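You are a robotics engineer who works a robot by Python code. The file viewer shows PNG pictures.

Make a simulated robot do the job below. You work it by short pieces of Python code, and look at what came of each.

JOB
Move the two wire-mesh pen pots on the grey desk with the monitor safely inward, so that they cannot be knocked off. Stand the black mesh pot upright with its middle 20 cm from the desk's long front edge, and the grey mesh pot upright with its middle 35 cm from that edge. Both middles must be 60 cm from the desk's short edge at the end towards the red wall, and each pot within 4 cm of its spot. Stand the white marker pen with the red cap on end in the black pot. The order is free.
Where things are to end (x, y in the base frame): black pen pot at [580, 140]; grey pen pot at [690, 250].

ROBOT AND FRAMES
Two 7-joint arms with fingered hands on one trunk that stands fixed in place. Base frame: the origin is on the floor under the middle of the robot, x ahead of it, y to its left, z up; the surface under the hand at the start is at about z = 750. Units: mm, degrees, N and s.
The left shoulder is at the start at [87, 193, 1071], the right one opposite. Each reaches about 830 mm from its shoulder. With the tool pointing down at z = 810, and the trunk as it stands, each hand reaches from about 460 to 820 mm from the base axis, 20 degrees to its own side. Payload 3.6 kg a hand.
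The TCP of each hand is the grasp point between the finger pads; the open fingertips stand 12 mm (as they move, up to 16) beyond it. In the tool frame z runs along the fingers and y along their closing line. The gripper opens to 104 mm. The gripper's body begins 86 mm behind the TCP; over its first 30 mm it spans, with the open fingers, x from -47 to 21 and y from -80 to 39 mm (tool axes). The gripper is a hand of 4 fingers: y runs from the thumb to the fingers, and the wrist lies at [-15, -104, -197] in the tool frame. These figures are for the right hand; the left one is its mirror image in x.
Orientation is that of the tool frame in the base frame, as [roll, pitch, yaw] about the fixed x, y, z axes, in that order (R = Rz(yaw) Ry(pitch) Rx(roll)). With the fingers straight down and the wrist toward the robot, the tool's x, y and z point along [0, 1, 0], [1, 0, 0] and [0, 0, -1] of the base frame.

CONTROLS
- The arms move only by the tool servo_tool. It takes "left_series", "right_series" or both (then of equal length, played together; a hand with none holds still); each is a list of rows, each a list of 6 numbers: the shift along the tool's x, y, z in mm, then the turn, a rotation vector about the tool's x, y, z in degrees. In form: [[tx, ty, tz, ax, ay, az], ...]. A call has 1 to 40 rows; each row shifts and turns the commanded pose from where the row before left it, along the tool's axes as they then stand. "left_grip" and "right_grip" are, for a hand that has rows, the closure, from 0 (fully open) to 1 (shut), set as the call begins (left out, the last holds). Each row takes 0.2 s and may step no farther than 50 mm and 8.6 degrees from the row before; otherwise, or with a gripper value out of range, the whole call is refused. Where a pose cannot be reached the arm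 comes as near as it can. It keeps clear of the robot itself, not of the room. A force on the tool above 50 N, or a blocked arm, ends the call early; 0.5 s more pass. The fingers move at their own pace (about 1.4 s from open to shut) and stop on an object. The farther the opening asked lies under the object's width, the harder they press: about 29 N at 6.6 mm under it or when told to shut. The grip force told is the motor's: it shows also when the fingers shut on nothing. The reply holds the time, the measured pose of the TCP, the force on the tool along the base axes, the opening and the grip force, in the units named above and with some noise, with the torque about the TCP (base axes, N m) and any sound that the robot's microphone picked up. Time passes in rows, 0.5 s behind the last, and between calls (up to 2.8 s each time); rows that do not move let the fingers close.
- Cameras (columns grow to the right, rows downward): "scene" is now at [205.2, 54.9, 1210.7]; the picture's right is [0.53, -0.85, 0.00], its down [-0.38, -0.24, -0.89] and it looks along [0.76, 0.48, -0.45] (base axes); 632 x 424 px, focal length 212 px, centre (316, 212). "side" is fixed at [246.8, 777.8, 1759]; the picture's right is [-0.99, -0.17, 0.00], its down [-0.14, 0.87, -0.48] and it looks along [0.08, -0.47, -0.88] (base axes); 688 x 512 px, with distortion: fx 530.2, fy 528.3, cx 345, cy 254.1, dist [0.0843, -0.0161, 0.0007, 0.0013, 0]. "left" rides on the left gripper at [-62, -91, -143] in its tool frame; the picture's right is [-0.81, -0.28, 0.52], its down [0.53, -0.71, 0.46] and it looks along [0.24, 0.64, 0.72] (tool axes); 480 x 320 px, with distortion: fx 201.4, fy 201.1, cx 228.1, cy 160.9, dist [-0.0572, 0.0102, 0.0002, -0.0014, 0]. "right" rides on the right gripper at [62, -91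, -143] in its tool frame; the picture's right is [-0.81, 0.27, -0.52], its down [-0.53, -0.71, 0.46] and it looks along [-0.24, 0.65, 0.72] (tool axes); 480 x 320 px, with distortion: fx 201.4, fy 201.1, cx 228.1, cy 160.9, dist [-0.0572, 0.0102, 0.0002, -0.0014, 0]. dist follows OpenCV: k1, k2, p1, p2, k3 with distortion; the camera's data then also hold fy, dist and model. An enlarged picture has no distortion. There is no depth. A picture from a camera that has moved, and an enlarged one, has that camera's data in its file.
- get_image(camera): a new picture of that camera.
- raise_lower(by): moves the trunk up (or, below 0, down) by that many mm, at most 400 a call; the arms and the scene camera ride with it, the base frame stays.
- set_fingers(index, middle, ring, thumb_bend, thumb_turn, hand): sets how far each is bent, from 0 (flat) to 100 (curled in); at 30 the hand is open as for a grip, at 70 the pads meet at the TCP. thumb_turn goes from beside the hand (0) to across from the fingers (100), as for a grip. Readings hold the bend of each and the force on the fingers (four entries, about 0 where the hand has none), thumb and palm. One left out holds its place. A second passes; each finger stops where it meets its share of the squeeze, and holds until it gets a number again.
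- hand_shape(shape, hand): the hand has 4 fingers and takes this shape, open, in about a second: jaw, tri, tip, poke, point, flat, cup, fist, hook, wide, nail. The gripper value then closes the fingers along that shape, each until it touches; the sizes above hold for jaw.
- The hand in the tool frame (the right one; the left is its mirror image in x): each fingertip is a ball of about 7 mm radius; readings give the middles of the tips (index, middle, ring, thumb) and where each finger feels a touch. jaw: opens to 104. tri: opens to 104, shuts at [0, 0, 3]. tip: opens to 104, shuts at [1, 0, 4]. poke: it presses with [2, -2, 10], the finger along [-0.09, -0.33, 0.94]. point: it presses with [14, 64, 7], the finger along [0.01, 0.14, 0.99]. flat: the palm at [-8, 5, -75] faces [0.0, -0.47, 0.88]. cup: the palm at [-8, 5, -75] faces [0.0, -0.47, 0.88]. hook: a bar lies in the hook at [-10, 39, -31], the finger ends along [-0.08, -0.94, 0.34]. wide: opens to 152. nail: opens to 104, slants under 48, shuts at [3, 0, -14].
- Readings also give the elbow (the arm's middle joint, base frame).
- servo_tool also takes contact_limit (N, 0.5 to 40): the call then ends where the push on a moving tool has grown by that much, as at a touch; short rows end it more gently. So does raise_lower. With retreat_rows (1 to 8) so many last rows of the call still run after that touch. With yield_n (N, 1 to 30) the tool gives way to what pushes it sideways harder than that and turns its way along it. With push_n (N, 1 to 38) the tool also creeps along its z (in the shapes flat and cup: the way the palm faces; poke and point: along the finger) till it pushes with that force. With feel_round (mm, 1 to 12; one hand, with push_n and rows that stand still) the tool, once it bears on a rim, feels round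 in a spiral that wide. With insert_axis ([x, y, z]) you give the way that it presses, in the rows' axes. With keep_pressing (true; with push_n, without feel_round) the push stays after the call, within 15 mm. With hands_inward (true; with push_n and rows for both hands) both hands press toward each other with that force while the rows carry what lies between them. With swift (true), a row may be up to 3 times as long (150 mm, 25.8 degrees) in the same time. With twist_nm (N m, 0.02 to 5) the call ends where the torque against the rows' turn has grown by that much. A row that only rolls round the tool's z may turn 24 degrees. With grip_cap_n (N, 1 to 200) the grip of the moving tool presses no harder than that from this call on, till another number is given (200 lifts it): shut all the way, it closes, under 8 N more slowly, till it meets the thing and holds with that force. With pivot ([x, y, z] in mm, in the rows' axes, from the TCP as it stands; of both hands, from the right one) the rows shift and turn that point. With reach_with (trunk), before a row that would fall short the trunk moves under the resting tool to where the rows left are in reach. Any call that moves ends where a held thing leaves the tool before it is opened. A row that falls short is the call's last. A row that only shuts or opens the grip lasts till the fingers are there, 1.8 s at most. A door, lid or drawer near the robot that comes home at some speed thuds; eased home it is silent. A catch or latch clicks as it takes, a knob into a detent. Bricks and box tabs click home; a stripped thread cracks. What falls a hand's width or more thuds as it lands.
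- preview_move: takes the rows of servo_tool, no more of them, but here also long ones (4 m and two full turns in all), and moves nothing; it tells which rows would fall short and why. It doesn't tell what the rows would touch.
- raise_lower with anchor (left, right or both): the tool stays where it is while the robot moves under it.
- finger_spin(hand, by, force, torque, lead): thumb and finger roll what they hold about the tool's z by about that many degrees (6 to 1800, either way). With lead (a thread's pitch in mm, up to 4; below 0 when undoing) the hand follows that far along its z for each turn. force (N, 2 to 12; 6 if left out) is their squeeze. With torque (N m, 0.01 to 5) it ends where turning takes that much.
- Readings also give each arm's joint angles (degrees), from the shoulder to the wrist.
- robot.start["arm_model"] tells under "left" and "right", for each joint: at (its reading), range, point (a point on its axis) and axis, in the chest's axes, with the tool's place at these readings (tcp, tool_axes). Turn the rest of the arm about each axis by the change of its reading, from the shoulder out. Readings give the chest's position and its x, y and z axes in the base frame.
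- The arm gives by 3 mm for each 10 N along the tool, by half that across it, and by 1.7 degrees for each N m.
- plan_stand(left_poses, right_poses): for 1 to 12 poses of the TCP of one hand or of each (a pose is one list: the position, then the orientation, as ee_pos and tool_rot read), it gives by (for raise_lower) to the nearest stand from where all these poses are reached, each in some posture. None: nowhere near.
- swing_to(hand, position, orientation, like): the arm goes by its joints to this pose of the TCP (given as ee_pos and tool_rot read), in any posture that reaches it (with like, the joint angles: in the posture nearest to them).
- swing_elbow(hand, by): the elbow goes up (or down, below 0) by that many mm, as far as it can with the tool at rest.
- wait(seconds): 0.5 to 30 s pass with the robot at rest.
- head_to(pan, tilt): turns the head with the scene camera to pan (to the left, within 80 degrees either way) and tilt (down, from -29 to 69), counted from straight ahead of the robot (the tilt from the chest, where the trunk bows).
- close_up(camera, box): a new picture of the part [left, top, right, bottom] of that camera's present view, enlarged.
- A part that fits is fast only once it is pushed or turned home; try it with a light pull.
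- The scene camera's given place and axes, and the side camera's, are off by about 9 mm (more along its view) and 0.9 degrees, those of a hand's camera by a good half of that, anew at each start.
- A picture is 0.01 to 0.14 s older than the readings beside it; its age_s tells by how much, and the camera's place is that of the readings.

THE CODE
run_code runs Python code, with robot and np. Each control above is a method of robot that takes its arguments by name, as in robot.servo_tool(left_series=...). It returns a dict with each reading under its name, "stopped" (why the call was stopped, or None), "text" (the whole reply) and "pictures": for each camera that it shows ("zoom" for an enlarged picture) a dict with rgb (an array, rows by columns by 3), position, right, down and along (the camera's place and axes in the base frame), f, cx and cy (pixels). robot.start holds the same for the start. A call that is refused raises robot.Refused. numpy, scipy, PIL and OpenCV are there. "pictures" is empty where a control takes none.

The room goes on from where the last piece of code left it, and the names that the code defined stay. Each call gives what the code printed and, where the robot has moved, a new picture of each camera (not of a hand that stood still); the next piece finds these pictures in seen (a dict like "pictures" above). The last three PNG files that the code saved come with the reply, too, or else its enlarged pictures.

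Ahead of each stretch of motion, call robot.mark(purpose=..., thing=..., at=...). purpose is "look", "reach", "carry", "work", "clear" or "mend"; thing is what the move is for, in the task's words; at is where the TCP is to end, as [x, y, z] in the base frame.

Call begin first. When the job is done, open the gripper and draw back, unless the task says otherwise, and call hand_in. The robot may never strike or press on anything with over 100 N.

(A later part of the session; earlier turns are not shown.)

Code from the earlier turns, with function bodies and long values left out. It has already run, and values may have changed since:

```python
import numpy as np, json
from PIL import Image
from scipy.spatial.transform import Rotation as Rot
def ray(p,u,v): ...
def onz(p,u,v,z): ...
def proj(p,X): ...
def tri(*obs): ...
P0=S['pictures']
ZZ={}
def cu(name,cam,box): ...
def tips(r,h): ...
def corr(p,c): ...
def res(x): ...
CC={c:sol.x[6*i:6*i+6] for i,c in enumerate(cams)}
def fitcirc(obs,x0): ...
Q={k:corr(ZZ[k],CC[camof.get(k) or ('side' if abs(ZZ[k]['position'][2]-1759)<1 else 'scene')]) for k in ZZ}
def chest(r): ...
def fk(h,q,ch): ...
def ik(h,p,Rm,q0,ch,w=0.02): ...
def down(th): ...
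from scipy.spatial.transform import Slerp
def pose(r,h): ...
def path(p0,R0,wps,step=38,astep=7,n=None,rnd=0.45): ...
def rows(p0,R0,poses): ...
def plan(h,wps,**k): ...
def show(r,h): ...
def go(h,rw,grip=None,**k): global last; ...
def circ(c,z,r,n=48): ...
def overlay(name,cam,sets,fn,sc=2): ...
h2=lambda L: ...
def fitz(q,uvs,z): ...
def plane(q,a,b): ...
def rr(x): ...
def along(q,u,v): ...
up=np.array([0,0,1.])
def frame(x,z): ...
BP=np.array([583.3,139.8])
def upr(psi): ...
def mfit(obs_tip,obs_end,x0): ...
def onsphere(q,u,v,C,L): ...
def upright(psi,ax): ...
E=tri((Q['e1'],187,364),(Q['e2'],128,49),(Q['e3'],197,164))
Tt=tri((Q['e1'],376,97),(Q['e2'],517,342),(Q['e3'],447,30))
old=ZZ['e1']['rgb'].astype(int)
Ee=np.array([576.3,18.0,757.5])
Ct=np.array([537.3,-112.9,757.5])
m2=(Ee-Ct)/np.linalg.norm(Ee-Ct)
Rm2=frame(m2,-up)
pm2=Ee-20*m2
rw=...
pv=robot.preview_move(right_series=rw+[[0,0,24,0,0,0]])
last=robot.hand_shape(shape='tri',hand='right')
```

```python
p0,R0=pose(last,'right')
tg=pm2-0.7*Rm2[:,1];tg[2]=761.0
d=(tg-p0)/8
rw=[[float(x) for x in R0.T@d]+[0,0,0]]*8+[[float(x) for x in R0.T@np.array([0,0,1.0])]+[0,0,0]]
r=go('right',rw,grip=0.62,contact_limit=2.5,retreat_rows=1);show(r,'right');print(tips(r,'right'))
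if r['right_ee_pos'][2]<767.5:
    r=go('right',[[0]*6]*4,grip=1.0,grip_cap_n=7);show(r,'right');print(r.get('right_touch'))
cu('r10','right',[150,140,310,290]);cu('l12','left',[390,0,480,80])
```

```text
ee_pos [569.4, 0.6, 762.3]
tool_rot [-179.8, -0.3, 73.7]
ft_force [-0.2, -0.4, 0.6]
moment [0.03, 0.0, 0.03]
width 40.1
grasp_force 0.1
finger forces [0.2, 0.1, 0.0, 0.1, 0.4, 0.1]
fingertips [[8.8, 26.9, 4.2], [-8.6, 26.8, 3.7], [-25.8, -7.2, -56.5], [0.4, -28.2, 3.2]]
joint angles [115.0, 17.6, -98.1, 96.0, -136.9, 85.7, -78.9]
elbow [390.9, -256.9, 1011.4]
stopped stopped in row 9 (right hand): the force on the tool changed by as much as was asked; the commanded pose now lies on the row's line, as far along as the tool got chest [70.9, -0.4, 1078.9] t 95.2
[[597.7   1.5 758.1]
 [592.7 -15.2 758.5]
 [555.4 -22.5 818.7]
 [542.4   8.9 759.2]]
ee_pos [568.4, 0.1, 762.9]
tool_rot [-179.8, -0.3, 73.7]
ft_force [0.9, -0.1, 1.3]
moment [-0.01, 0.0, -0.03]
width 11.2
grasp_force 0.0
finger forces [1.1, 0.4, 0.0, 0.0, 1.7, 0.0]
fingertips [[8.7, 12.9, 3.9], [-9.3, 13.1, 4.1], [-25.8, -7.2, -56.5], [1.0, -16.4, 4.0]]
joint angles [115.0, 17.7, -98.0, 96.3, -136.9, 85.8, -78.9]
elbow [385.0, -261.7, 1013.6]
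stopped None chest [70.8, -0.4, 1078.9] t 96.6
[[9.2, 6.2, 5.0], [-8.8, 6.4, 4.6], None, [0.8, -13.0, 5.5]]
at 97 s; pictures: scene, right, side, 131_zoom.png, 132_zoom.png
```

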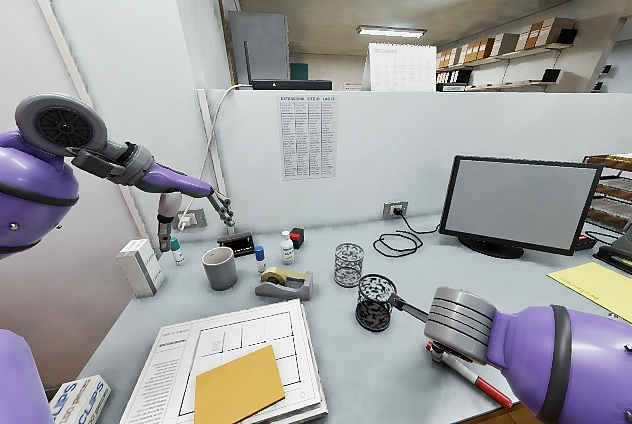

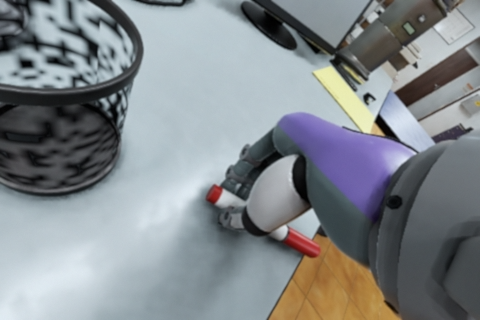

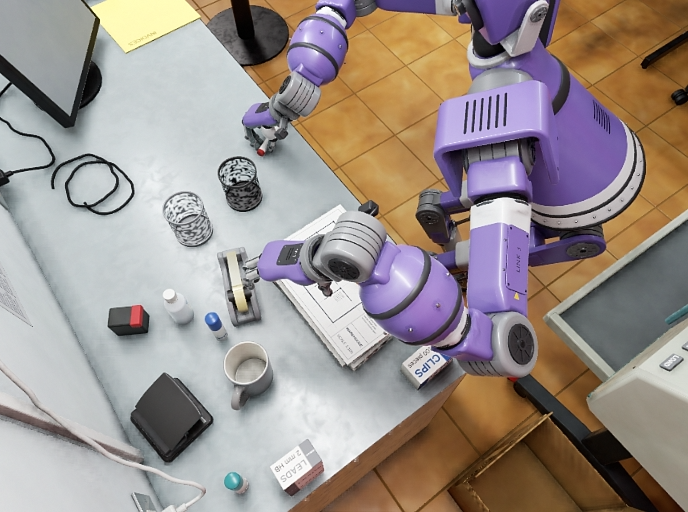

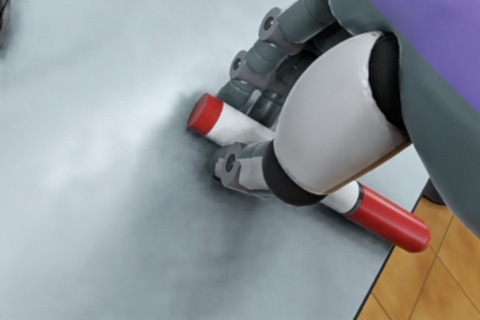

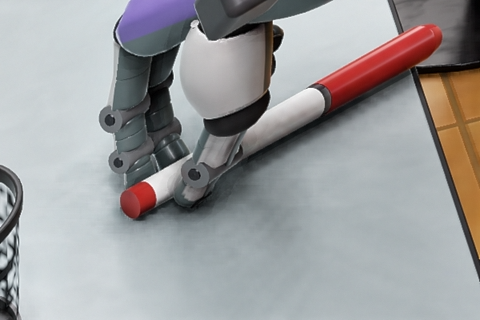

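```python
last=robot.wait(seconds=0.5);print(last['right_width'],last['right_grasp_force'],last['right_finger forces'],last['right_fingertips'],last.get('right_touch'))
ims=[cu('r11','right',[150,140,340,290])['rgb']]
if last['right_finger forces'][4]>4:
    p0,R0=pose(last,'right')
    rw=plan('right',[(p0+[3,4,12],R0),(np.r_[655,12,780],down(10))],step=24,astep=6)
    robot.mark(purpose='carry',thing='white marker pen with the red cap',at=[590.,130.,872.])
    r=go('right',rw);show(r,'right');print(r.get('right_touch'))
    ims.append(cu('r12','right',[150,140,340,290])['rgb']);cu('l13','left',[345,0,465,90]);cu('s13','scene',[400,290,560,410])
    Image.fromarray(np.hstack(ims)).save('o1.png');Image.fromarray(ZZ['l13']['rgb']).save('o2.png');Image.fromarray(ZZ['s13']['rgb']).save('o3.png')
```

```text
9.7 7.3 [5.4, 3.0, 0.1, 0.1, 8.1, 0.0] [[9.0, 11.6, 4.1], [-9.4, 12.1, 4.3], [-25.2, -5.4, -65.2], [-0.2, -15.3, 3.0]] [[8.3, 7.7, 4.8], [-8.6, 6.7, 4.2], None, [0.5, -9.7, 3.6]]
ee_pos [656.0, 10.4, 778.3]
tool_rot [-180.0, 0.3, 100.0]
ft_force [0.9, 0.3, 0.4]
moment [0.02, -0.01, -0.01]
width 9.6
grasp_force 7.3
finger forces [4.4, 3.2, 0.0, 0.0, 7.6, 0.1]
fingertips [[9.0, 11.6, 4.1], [-9.4, 12.1, 4.3], [-25.2, -5.4, -65.2], [-0.2, -15.3, 3.0]]
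joint angles [117.7, 16.6, -96.8, 76.7, -127.4, 59.4, -117.3]
elbow [392.8, -256.9, 1028.0]
stopped None chest [70.9, -0.5, 1078.9] t 102.2
[[8.9, 6.3, 4.4], [-9.2, 6.5, 4.3], None, [0.1, -10.5, 2.4]]
at 103 s; pictures: scene, right, side, o1.png, o2.png, o3.png
```

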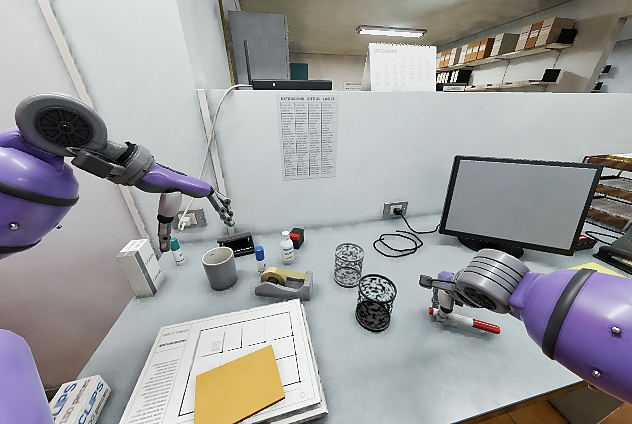

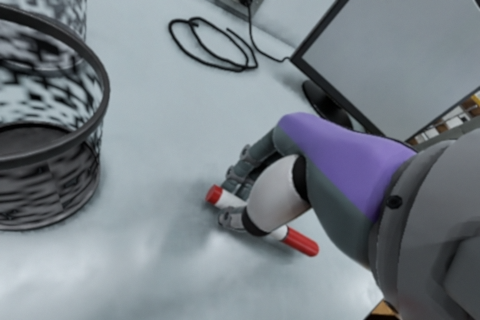

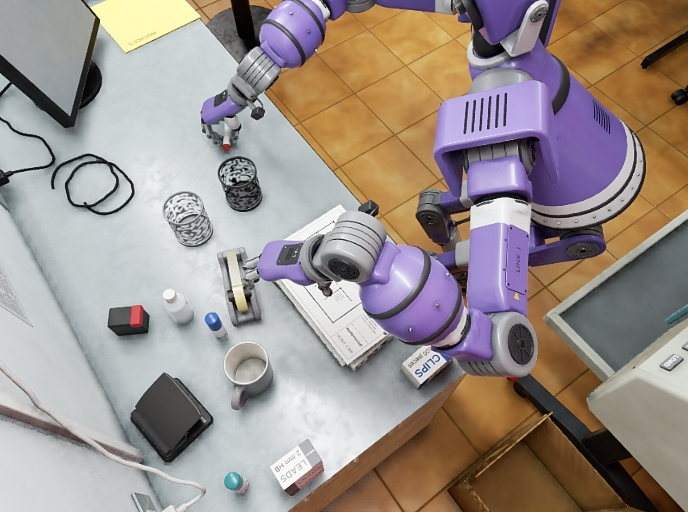

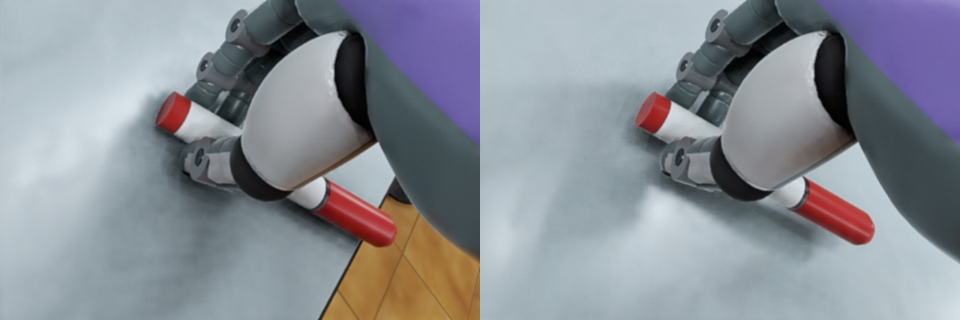

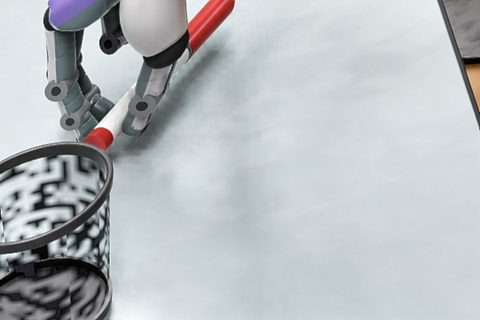

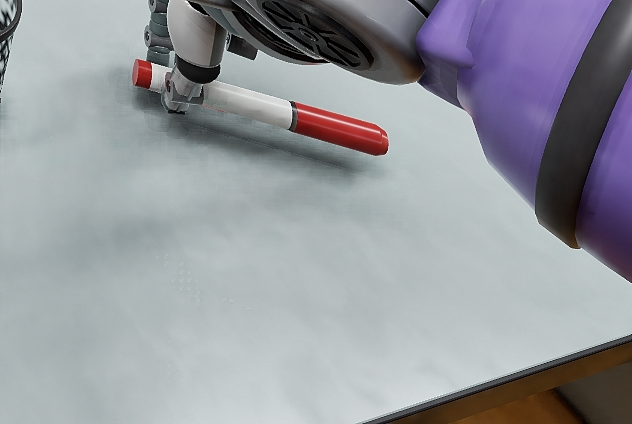

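```python
Q['r12']=corr(ZZ['r12'],CC['right']);Q['s13']=corr(ZZ['s13'],CC['scene'])
p0,R0=pose(last,'right')
T1,T2,e=mfit([(Q['r12'],166,108),(Q['s13'],136,72)],[(Q['r12'],388,233),(Q['s13'],385,142)],np.r_[p0+R0@[19,0,4],p0+R0@[-116,0,4]])
mt1,mt2=R0.T@(T1-p0),R0.T@(T2-p0);print(mt1,mt2,e)
ax=(mt1-mt2)/np.linalg.norm(mt1-mt2)
hd=np.array([np.cos(np.radians(100)),np.sin(np.radians(100)),0]);yh=np.cross(hd,up)
rad=0.79*yh-0.61*hd;want=up*np.cos(np.radians(8))+rad*np.sin(np.radians(8))
def aim(Ru,ax,want):
    a=Ru@ax;v=np.cross(a,want);return Rot.from_rotvec(v/np.linalg.norm(v)*np.arccos(np.clip(a@want,-1,1))).as_matrix()@Ru
Ru=aim(frame(up,hd),ax,want)
spot=np.r_[BP,0]+12*rad
pu=np.r_[BP,866]+4*rad-Ru@mt2;pend=spot+[0,0,753]-Ru@mt2;print(pu,pend)
sl=Slerp([0,1],Rot.from_matrix([R0,Ru]))
poses=path(p0,R0,[(p0+[0,4,45],sl(0.08).as_matrix()),(np.r_[645,55,935],sl(0.58).as_matrix()),(pu+[12,-25,12],sl(0.94).as_matrix()),(pu,Ru)],step=32,astep=7)
ok=e<4 and abs(mt2[1])<15 and abs(mt2[2])<20
for p,Rm in poses:
    En=p+Rm@mt2;dd=np.linalg.norm(En[:2]-BP);ok&=(En[2]>766) and (dd>62 or En[2]>860)
rw=rows(p0,R0,poses)
pv=robot.preview_move(right_series=rw+rows(*poses[-1],[(pend,Ru)]));print(len(rw),ok,pv['text'])
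if ok and 'every row is in reach' in pv['text']:
    robot.mark(purpose='carry',thing='white marker pen with the red cap',at=[float(x) for x in pend])
    r=go('right',rw);show(r,'right');print(r.get('right_touch'))
    cu('s9','scene',[315,195,465,345]);cu('d12','side',[175,105,295,225]);cu('l9','left',[300,0,420,110])
    p0,R0=pose(last,'right')
    sets=[(np.linspace(p0+R0@mt1,p0+R0@mt2,12),(0,0,255)),(circ(BP,843,41.5),(255,0,0))]
    overlay('s9','scene',sets,'o1.png',2);overlay('d12','side',sets,'o2.png',2);overlay('l9','left',sets,'o3.png',2)
```

```text
[18.6  0.6  5.2] [-116.4    1.1    1.6] 0.7859237600676678
[601.3 125.7 980.9] [608.4 122.  867.9]
17 True every row is in reach
right fingertips at the last pose, as now bent (base frame): [[620.0, 129.0, 876.0], [619.0, 130.0, 860.0], [612.0, 60.0, 837.0], [593.0, 124.0, 871.0]]
ee_pos [602.1, 127.8, 981.6]
tool_rot [-43.9, -81.1, -36.3]
ft_force [0.3, -1.0, -0.3]
moment [0.01, 0.01, 0.01]
width 10.0
grasp_force 6.9
finger forces [5.2, 2.9, 0.0, 0.1, 7.9, 0.1]
fingertips [[8.6, 11.5, 3.9], [-7.8, 11.8, 4.3], [-24.8, -4.2, -64.8], [-0.2, -15.3, 3.0]]
joint angles [90.1, 24.0, -60.1, 89.0, -78.9, 14.0, -123.2]
elbow [337.0, -295.1, 912.7]
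stopped None chest [71.0, -0.4, 1078.5] t 109.3
[[8.3, 6.6, 4.3], [-9.5, 6.5, 4.0], None, [0.3, -10.6, 3.1]]
at 110 s; pictures: scene, right, side, o1.png, o2.png, o3.png
```

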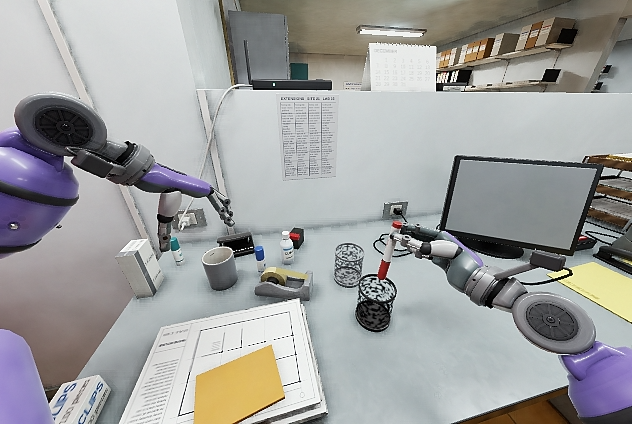

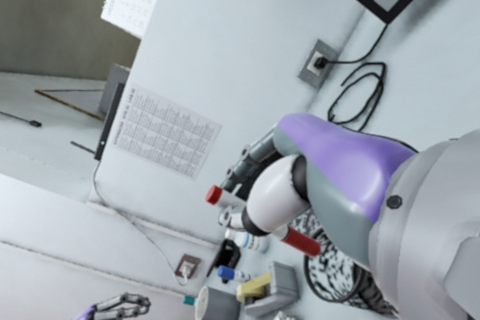

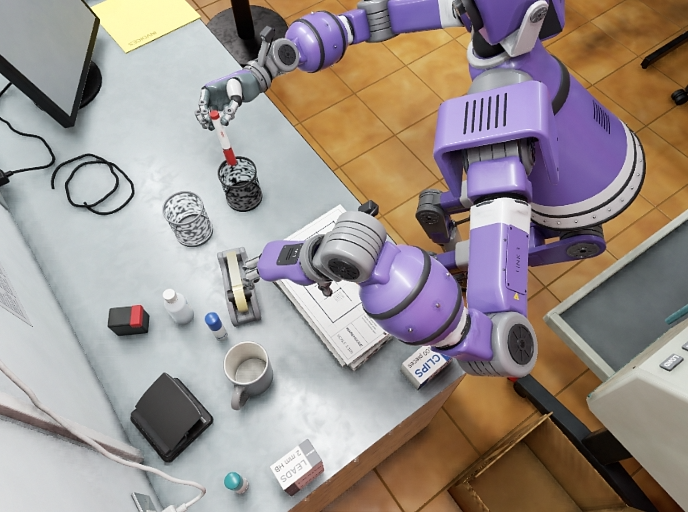

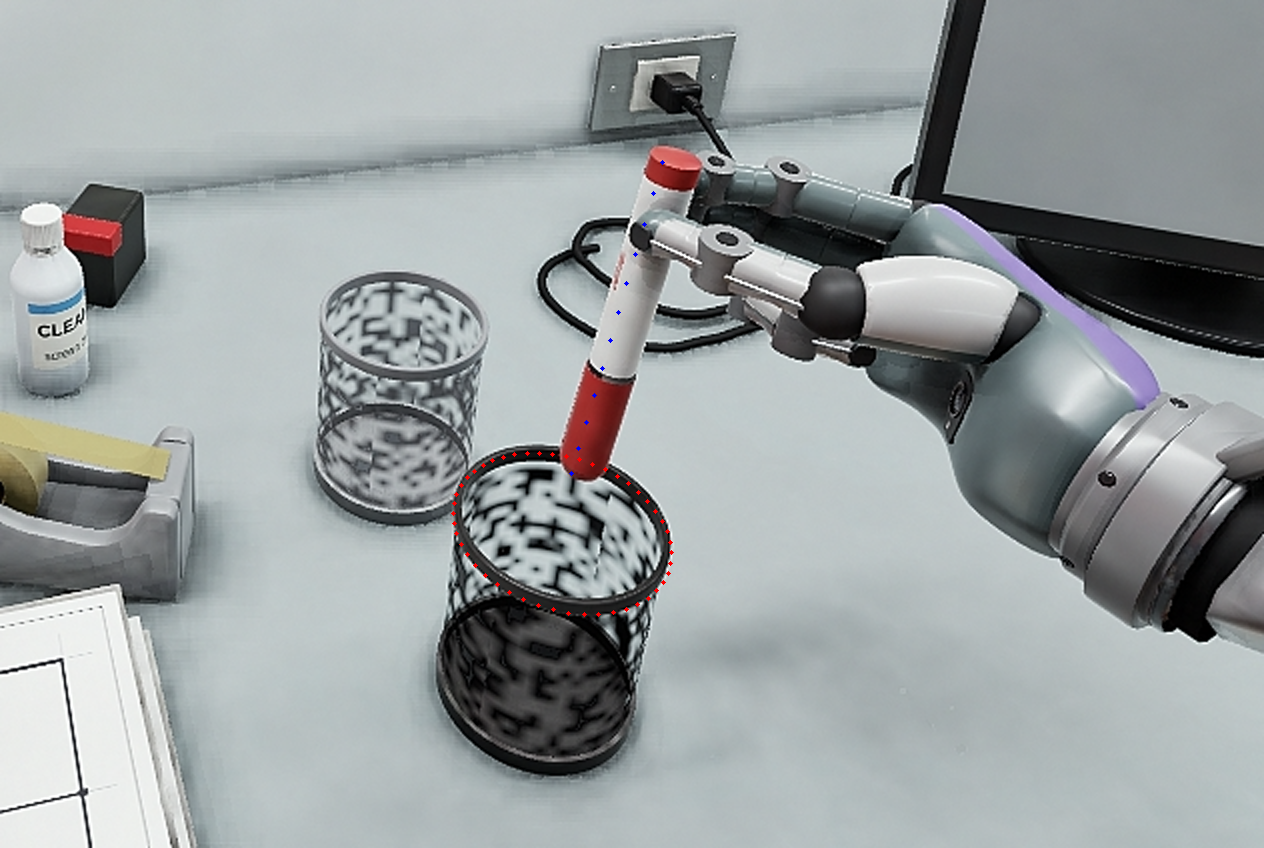

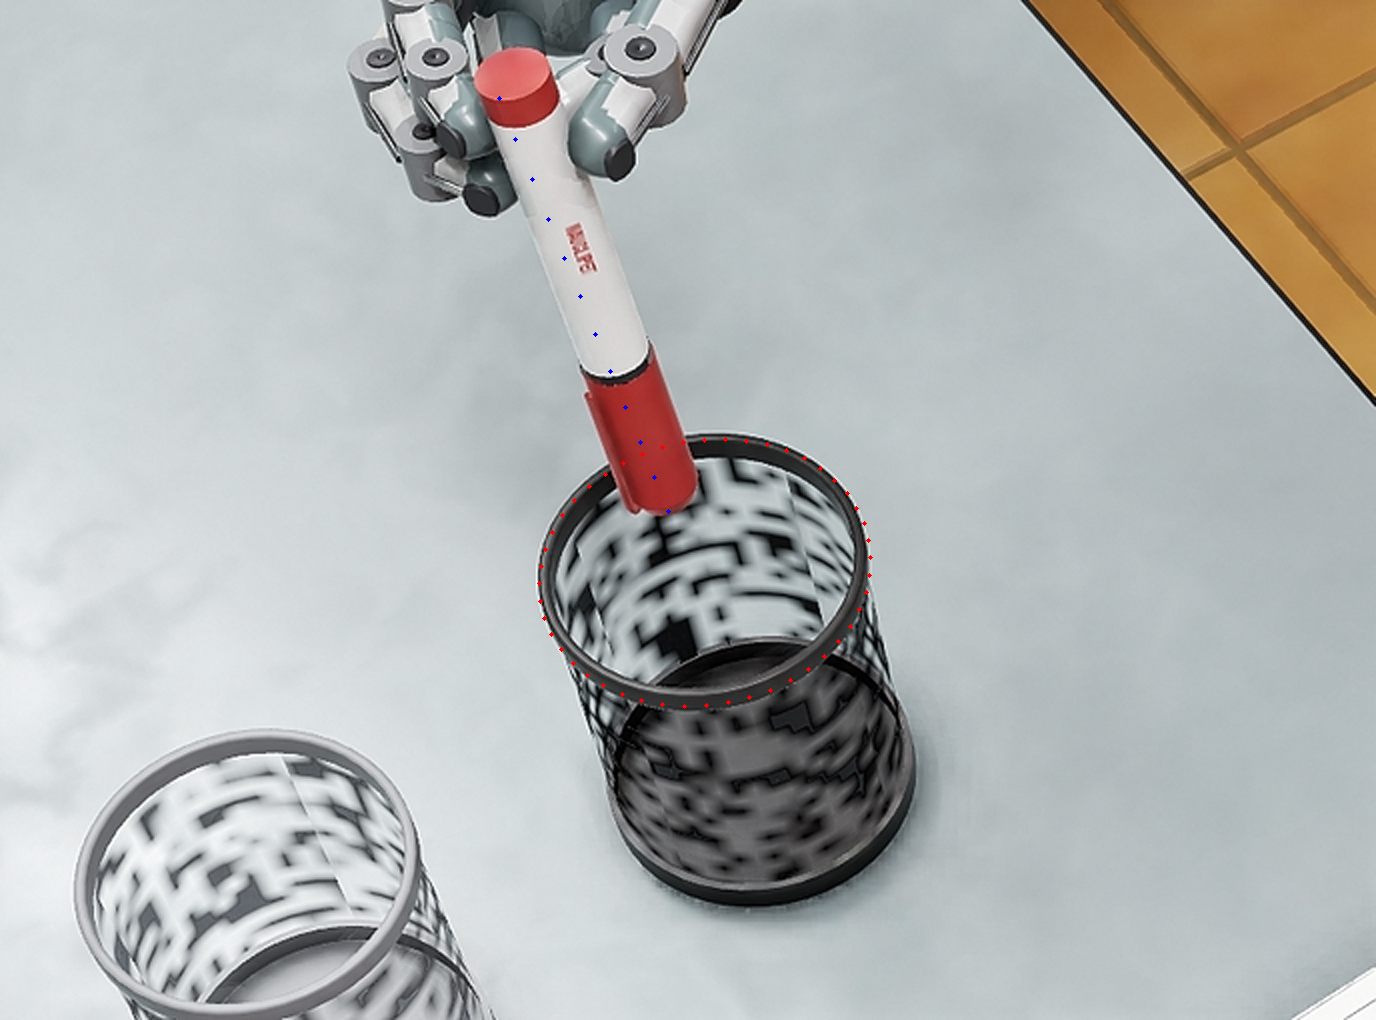

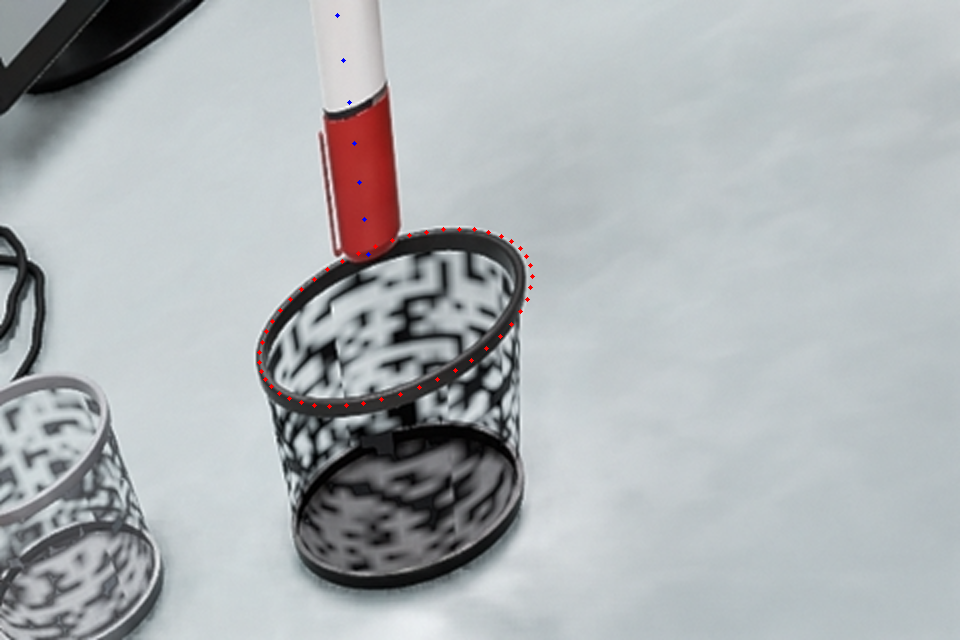

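```python
p0,R0=pose(last,'right')
T1,T2,e=mfit([(Q['s9'],337,78),(Q['d12'],257,36.5)],[(Q['s9'],291.5,234),(Q['d12'],333.5,246),(Q['l9'],185.5,123)],np.r_[p0+R0@mt1,p0+R0@mt2])
print(T1,T2,e,(T1-T2)/135*100)
assert e<4
dv=spot+[0,0,751.5]-T2;print(dv);pend=p0+dv
robot.mark(purpose='carry',thing='white marker pen with the red cap',at=[float(x) for x in pend])
r=go('right',plan('right',[(p0+[dv[0]*.3-2,dv[1]*.3+2,-40],R0),(pend+[0,0,14],R0)],step=22));show(r,'right')
if r['stopped'] is None and r['right_finger forces'][4]>3 and np.linalg.norm(r['right_ft_force'])<3:
    R1=pose(last,'right')[1];dn=[float(x) for x in R1.T@np.array([0,0,-2.5])]+[0,0,0]
    r=go('right',[dn]*7,contact_limit=1.8);show(r,'right');print(r.get('right_touch'))
cu('s14','scene',[325,235,445,345]);cu('d14','side',[190,120,290,220]);cu('l14','left',[305,5,405,110])
```

```text
[ 601.4  126.9 1003.5] [589.2 137.  869.3] 1.539861100206167 [ 9.1 -7.4 99.4]
[   4.7   -2.7 -117.8]
ee_pos [605.2, 124.6, 878.0]
tool_rot [-43.4, -81.1, -36.6]
ft_force [-0.4, 0.4, 0.8]
moment [0.02, 0.02, 0.02]
width 9.8
grasp_force 7.4
finger forces [4.7, 2.4, 0.0, 0.0, 7.1, 0.0]
fingertips [[8.1, 11.7, 3.4], [-9.3, 13.0, 3.9], [-24.8, -4.2, -64.8], [-0.2, -15.3, 3.0]]
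joint angles [72.6, 13.7, -44.0, 76.6, -67.6, 26.2, -157.0]
elbow [294.4, -248.0, 836.5]
stopped None chest [71.1, -0.3, 1078.5] t 112.7
ee_pos [604.5, 124.3, 866.0]
tool_rot [-44.3, -81.1, -35.7]
ft_force [-0.6, -0.5, 1.7]
moment [-0.06, 0.0, 0.0]
width 11.9
grasp_force 6.6
finger forces [4.8, 2.3, 0.1, 0.0, 7.2, 0.0]
fingertips [[9.3, 12.3, 5.1], [-9.3, 13.0, 3.9], [-24.8, -4.2, -64.8], [-0.2, -15.3, 3.0]]
joint angles [71.4, 12.6, -42.5, 74.8, -66.7, 27.6, -160.0]
elbow [289.7, -242.1, 832.8]
stopped stopped in row 7 (right hand): the force on the tool changed by as much as was asked; the commanded pose now lies on the row's line, as far along as the tool got chest [70.9, -0.4, 1078.5] t 114.7
[[9.2, 6.8, 3.8], [-8.8, 6.8, 4.0], None, [0.0, -10.1, 2.1]]
at 116 s; pictures: scene, right, side, 149_zoom.png, 150_zoom.png, 151_zoom.png
```

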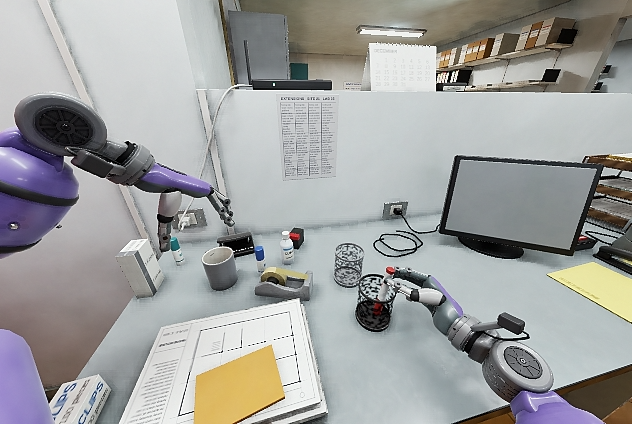

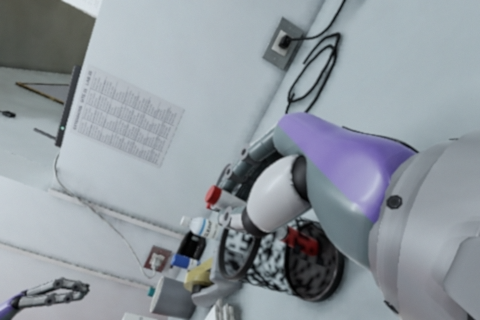

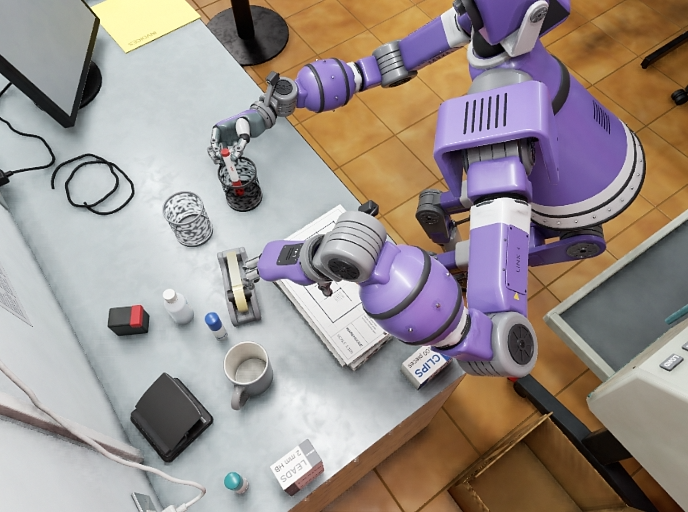

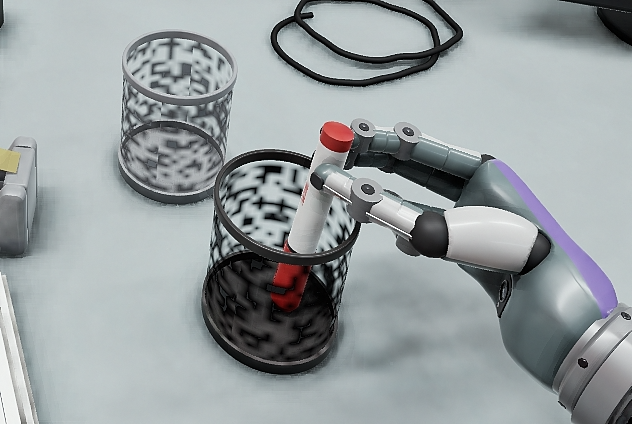

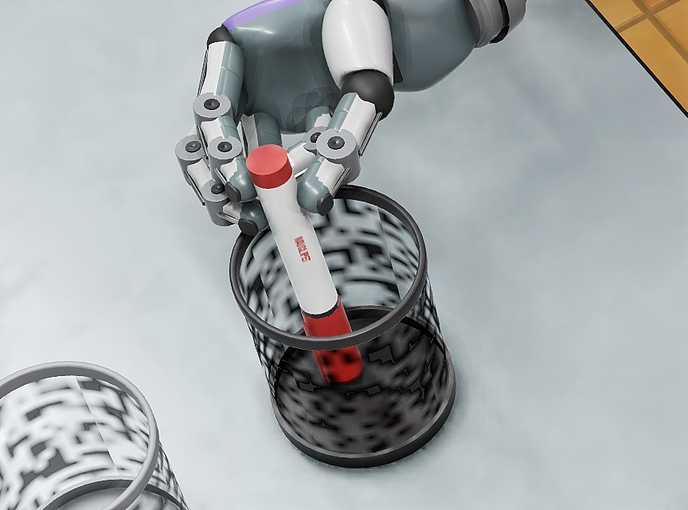

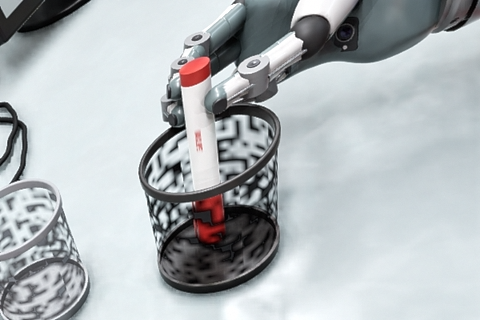

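```python
p0,R0=pose(last,'right');away=p0-150*hd+[-25,0,110]
robot.mark(purpose='clear',thing='white marker pen with the red cap',at=[float(x) for x in away])
r=go('right',[[0]*6]*2,grip=0.45);show(r,'right');print(r.get('right_touch'))
tp=np.array(r['right_fingertips'])
if tp[0,1]>22 and tp[1,1]>22 and tp[3,1]<-22 and max(r['right_finger forces'])<0.6:
    rw=plan('right',[(p0-50*hd+[0,0,14],R0),(away,R0)],step=28)
    pv=robot.preview_move(right_series=rw);print(pv['text'])
    if 'every row is in reach' in pv['text']:
        r=go('right',rw,grip=0.0);show(r,'right')
cu('s15','scene',[315,225,445,345]);cu('d15','side',[150,135,290,255]);cu('l15','left',[255,5,405,125])
```

```text
ee_pos [604.7, 124.3, 865.7]
tool_rot [-44.3, -81.1, -35.7]
ft_force [-0.4, 0.2, -0.3]
moment [-0.01, -0.01, -0.02]
width 57.0
grasp_force 0.0
finger forces [0.1, 0.1, 0.0, 0.0, 0.1, 0.0]
fingertips [[9.2, 35.8, 2.9], [-9.4, 35.9, 3.4], [-24.5, -7.0, -54.6], [-0.1, -37.1, 2.9]]
joint angles [71.4, 12.6, -42.5, 74.8, -66.7, 27.6, -160.1]
elbow [289.7, -242.1, 832.8]
stopped None chest [71.0, -0.4, 1078.5] t 118.1
None
every row is in reach
right fingertips at the last pose, as now bent (base frame): [[642.0, -15.0, 982.0], [640.0, -13.0, 964.0], [605.0, -76.0, 947.0], [570.0, -27.0, 981.0]]
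ee_pos [605.7, -23.4, 976.8]
tool_rot [-45.3, -81.0, -34.9]
ft_force [0.0, 0.0, -0.2]
moment [0.01, 0.0, -0.02]
width 102.6
grasp_force 0.0
finger forces [0.0, 0.0, 0.0, 0.0, 0.1, 0.0]
fingertips [[8.0, 55.5, 4.0], [-8.4, 59.0, 4.0], [-24.5, -7.0, -54.6], [0.4, -59.9, 2.2]]
joint angles [76.2, 35.1, -36.1, 90.8, -62.9, 35.1, -142.4]
elbow [284.6, -358.7, 887.3]
stopped None chest [71.0, -0.4, 1078.5] t 120.9
at 122 s; pictures: scene, right, side, 156_zoom.png, 157_zoom.png, 158_zoom.png
```

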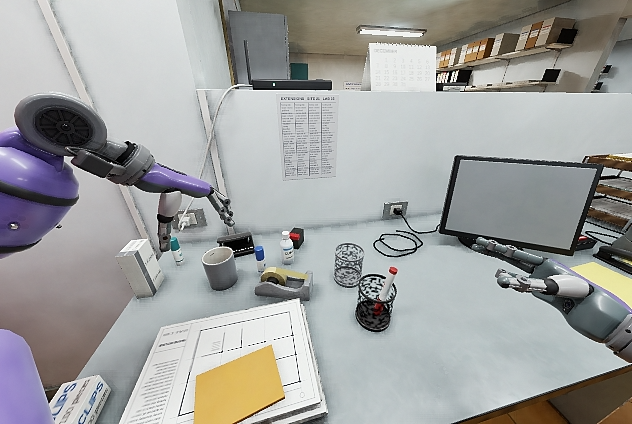

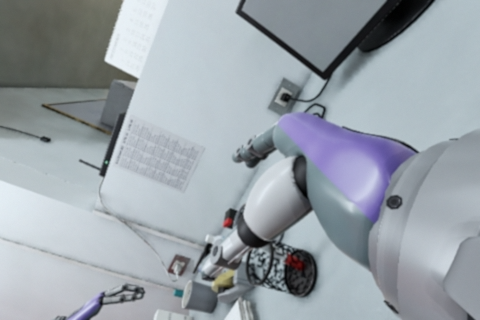

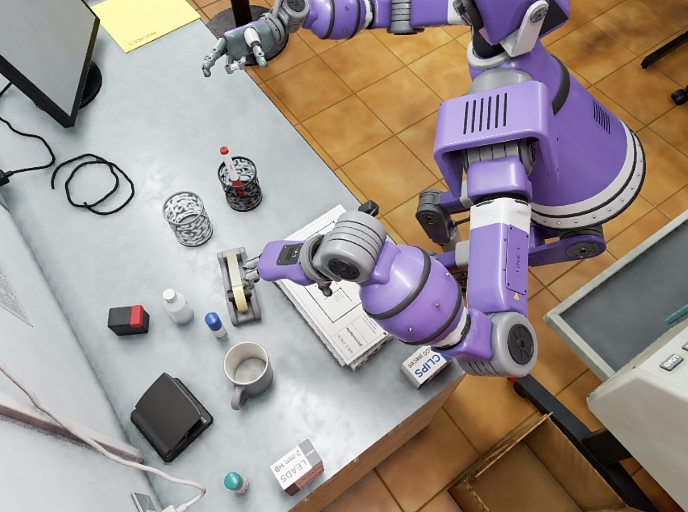

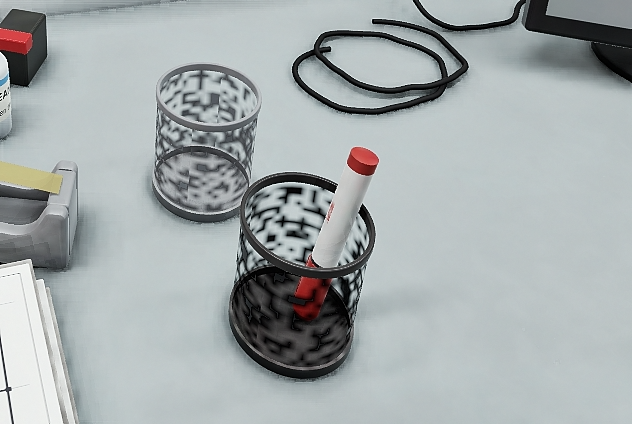

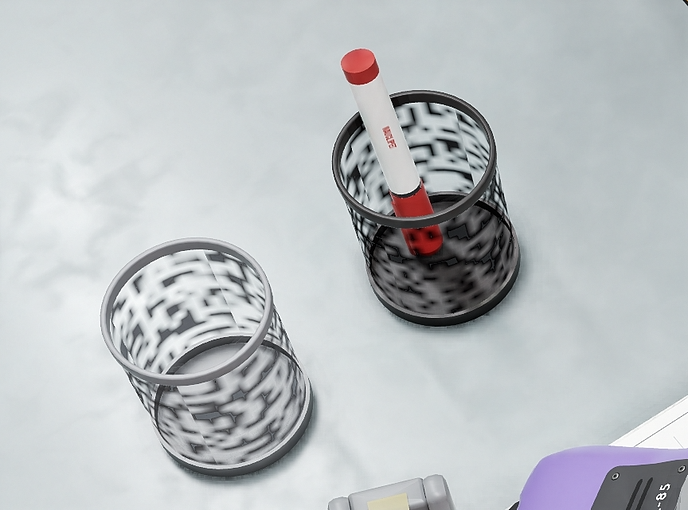

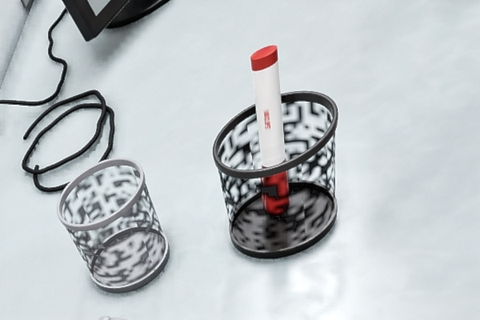

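```python
for k,c in(('s15','scene'),('d15','side'),('l15','left')):Q[k]=corr(ZZ[k],CC[c])
fb=fitcirc([(Q['d15'],[(332,163),(425,90),(497,152),(405,228)]),(Q['s15'],[(240,208),(295,172),(376,236),(320,277)])],[580,140,842,41])[0]
fg=fitcirc([(Q['d15'],[(100,318),(200,237),(274,305),(178,386)]),(Q['s15'],[(156,90),(205,63),(262,102),(212,131)])],[680,250,842,41])[0]
F=[onz(Q['Z4'],*uv,749)[:2] for uv in[(183,0),(628,510)]];Sh=[onz(Q['Z1'],*uv,749)[:2] for uv in[(686,139),(196,510)]]
def dl(p,L):u=(L[1]-L[0])/np.linalg.norm(L[1]-L[0]);w=p-L[0];return abs(u[0]*w[1]-u[1]*w[0])
for n,f,t in(('black',fb,(580,140)),('grey',fg,(690,250))):print(n,f,'off',round(np.linalg.norm(f[:2]-t),1),'front',round(dl(f[:2],F)),'short',round(dl(f[:2],Sh)))
T1,T2,e=mfit([(Q['s15'],364,156),(Q['d15'],358,61),(Q['l15'],264,53)],[(Q['s15'],306,312),(Q['d15'],427,245),(Q['l15'],277,208)],np.r_[610,120,885,592,134,753])
print(T1,T2,e,'tilt',np.degrees(np.arccos((T1-T2)[2]/np.linalg.norm(T1-T2))))
robot.wait(seconds=2)
old=ZZ['d15']['rgb'].astype(int);cu('d16','side',[150,135,290,255]);print('change',np.abs(ZZ['d16']['rgb']-old)[40:330,325:525].mean())
now=robot.get_image(camera='side')['pictures']['side']['rgb']
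Image.fromarray(((now.astype(int)+P0['side']['rgb'])//2).astype(np.uint8)).resize((1376,1024)).save('o1.png')
```

```text
black [583.5 140.2 844.4  42.3] off 3.5 front 206 short 602
grey [668.7 246.9 844.7  42.4] off 21.5 front 342 short 586
[610.4 118.  886. ] [595.4 132.3 752.6] 1.2014575925778388 tilt 8.823569212784763
change 0.8010114942528735
at 127 s; pictures: scene, side, o1.png
```

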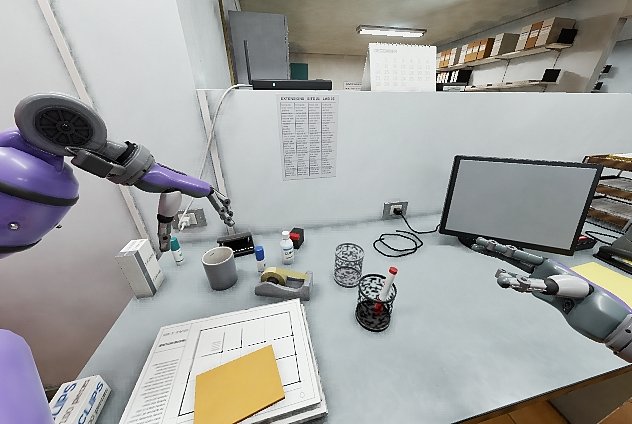

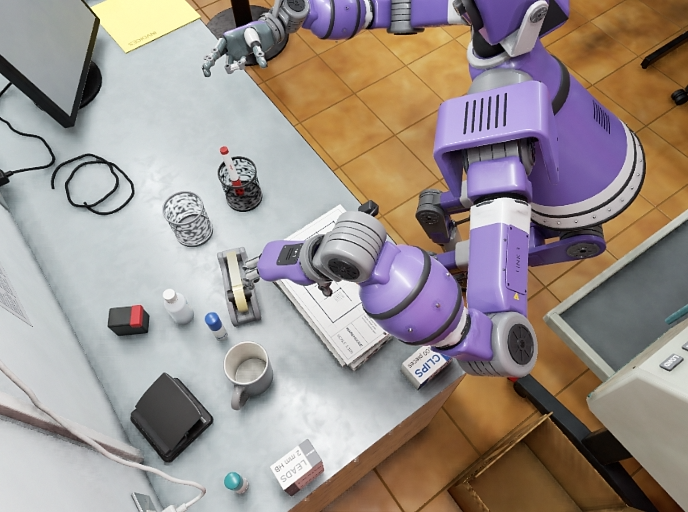

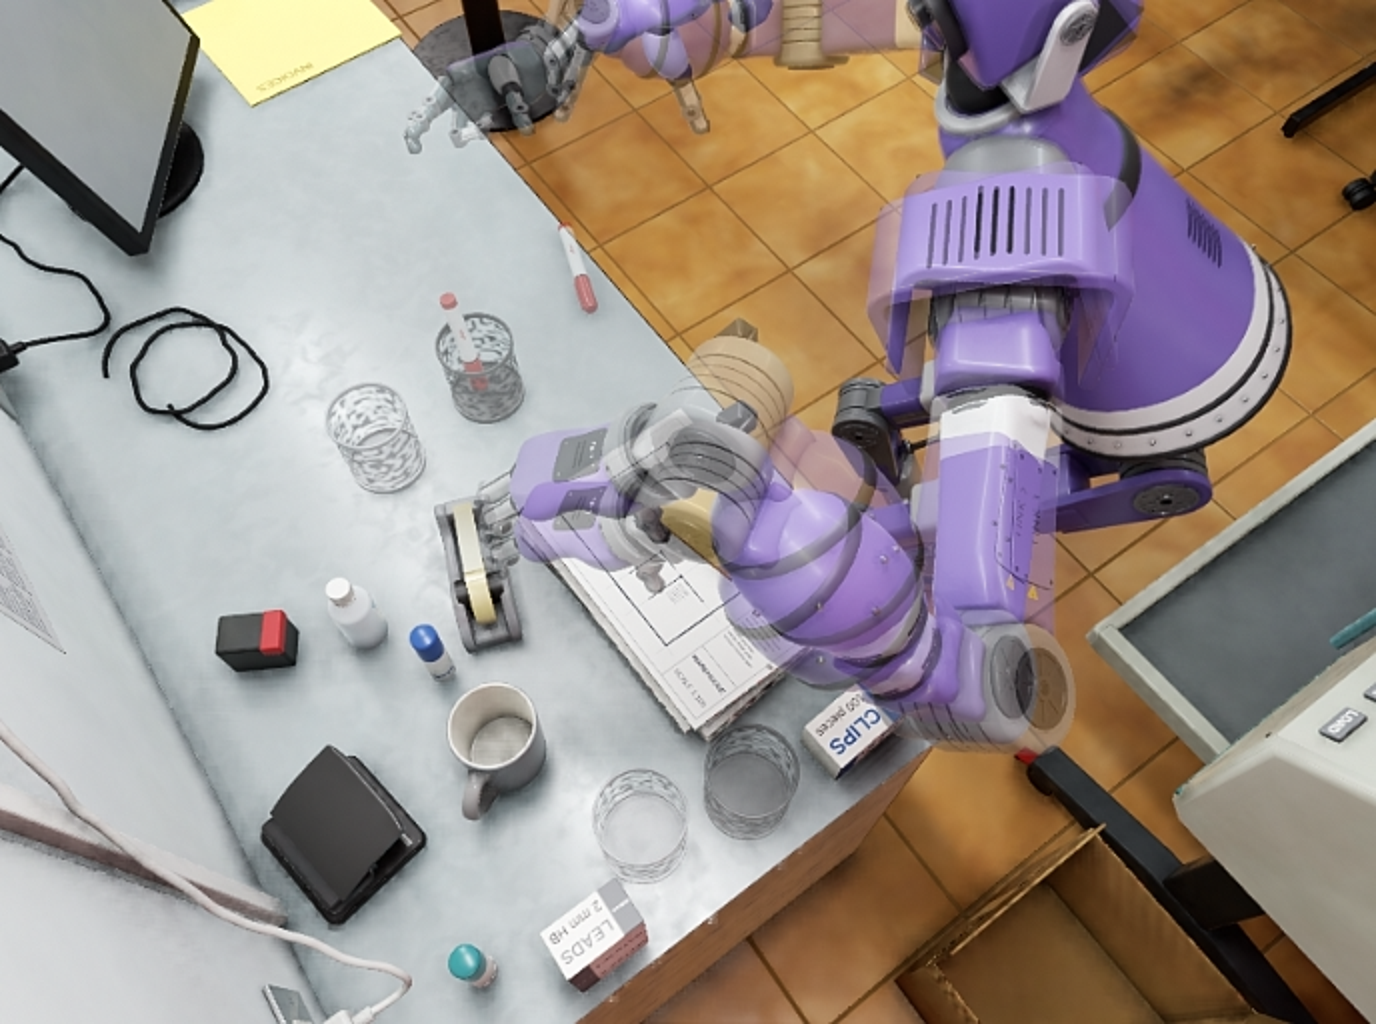

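Request:
hand_in()

```text
Handed in.
```

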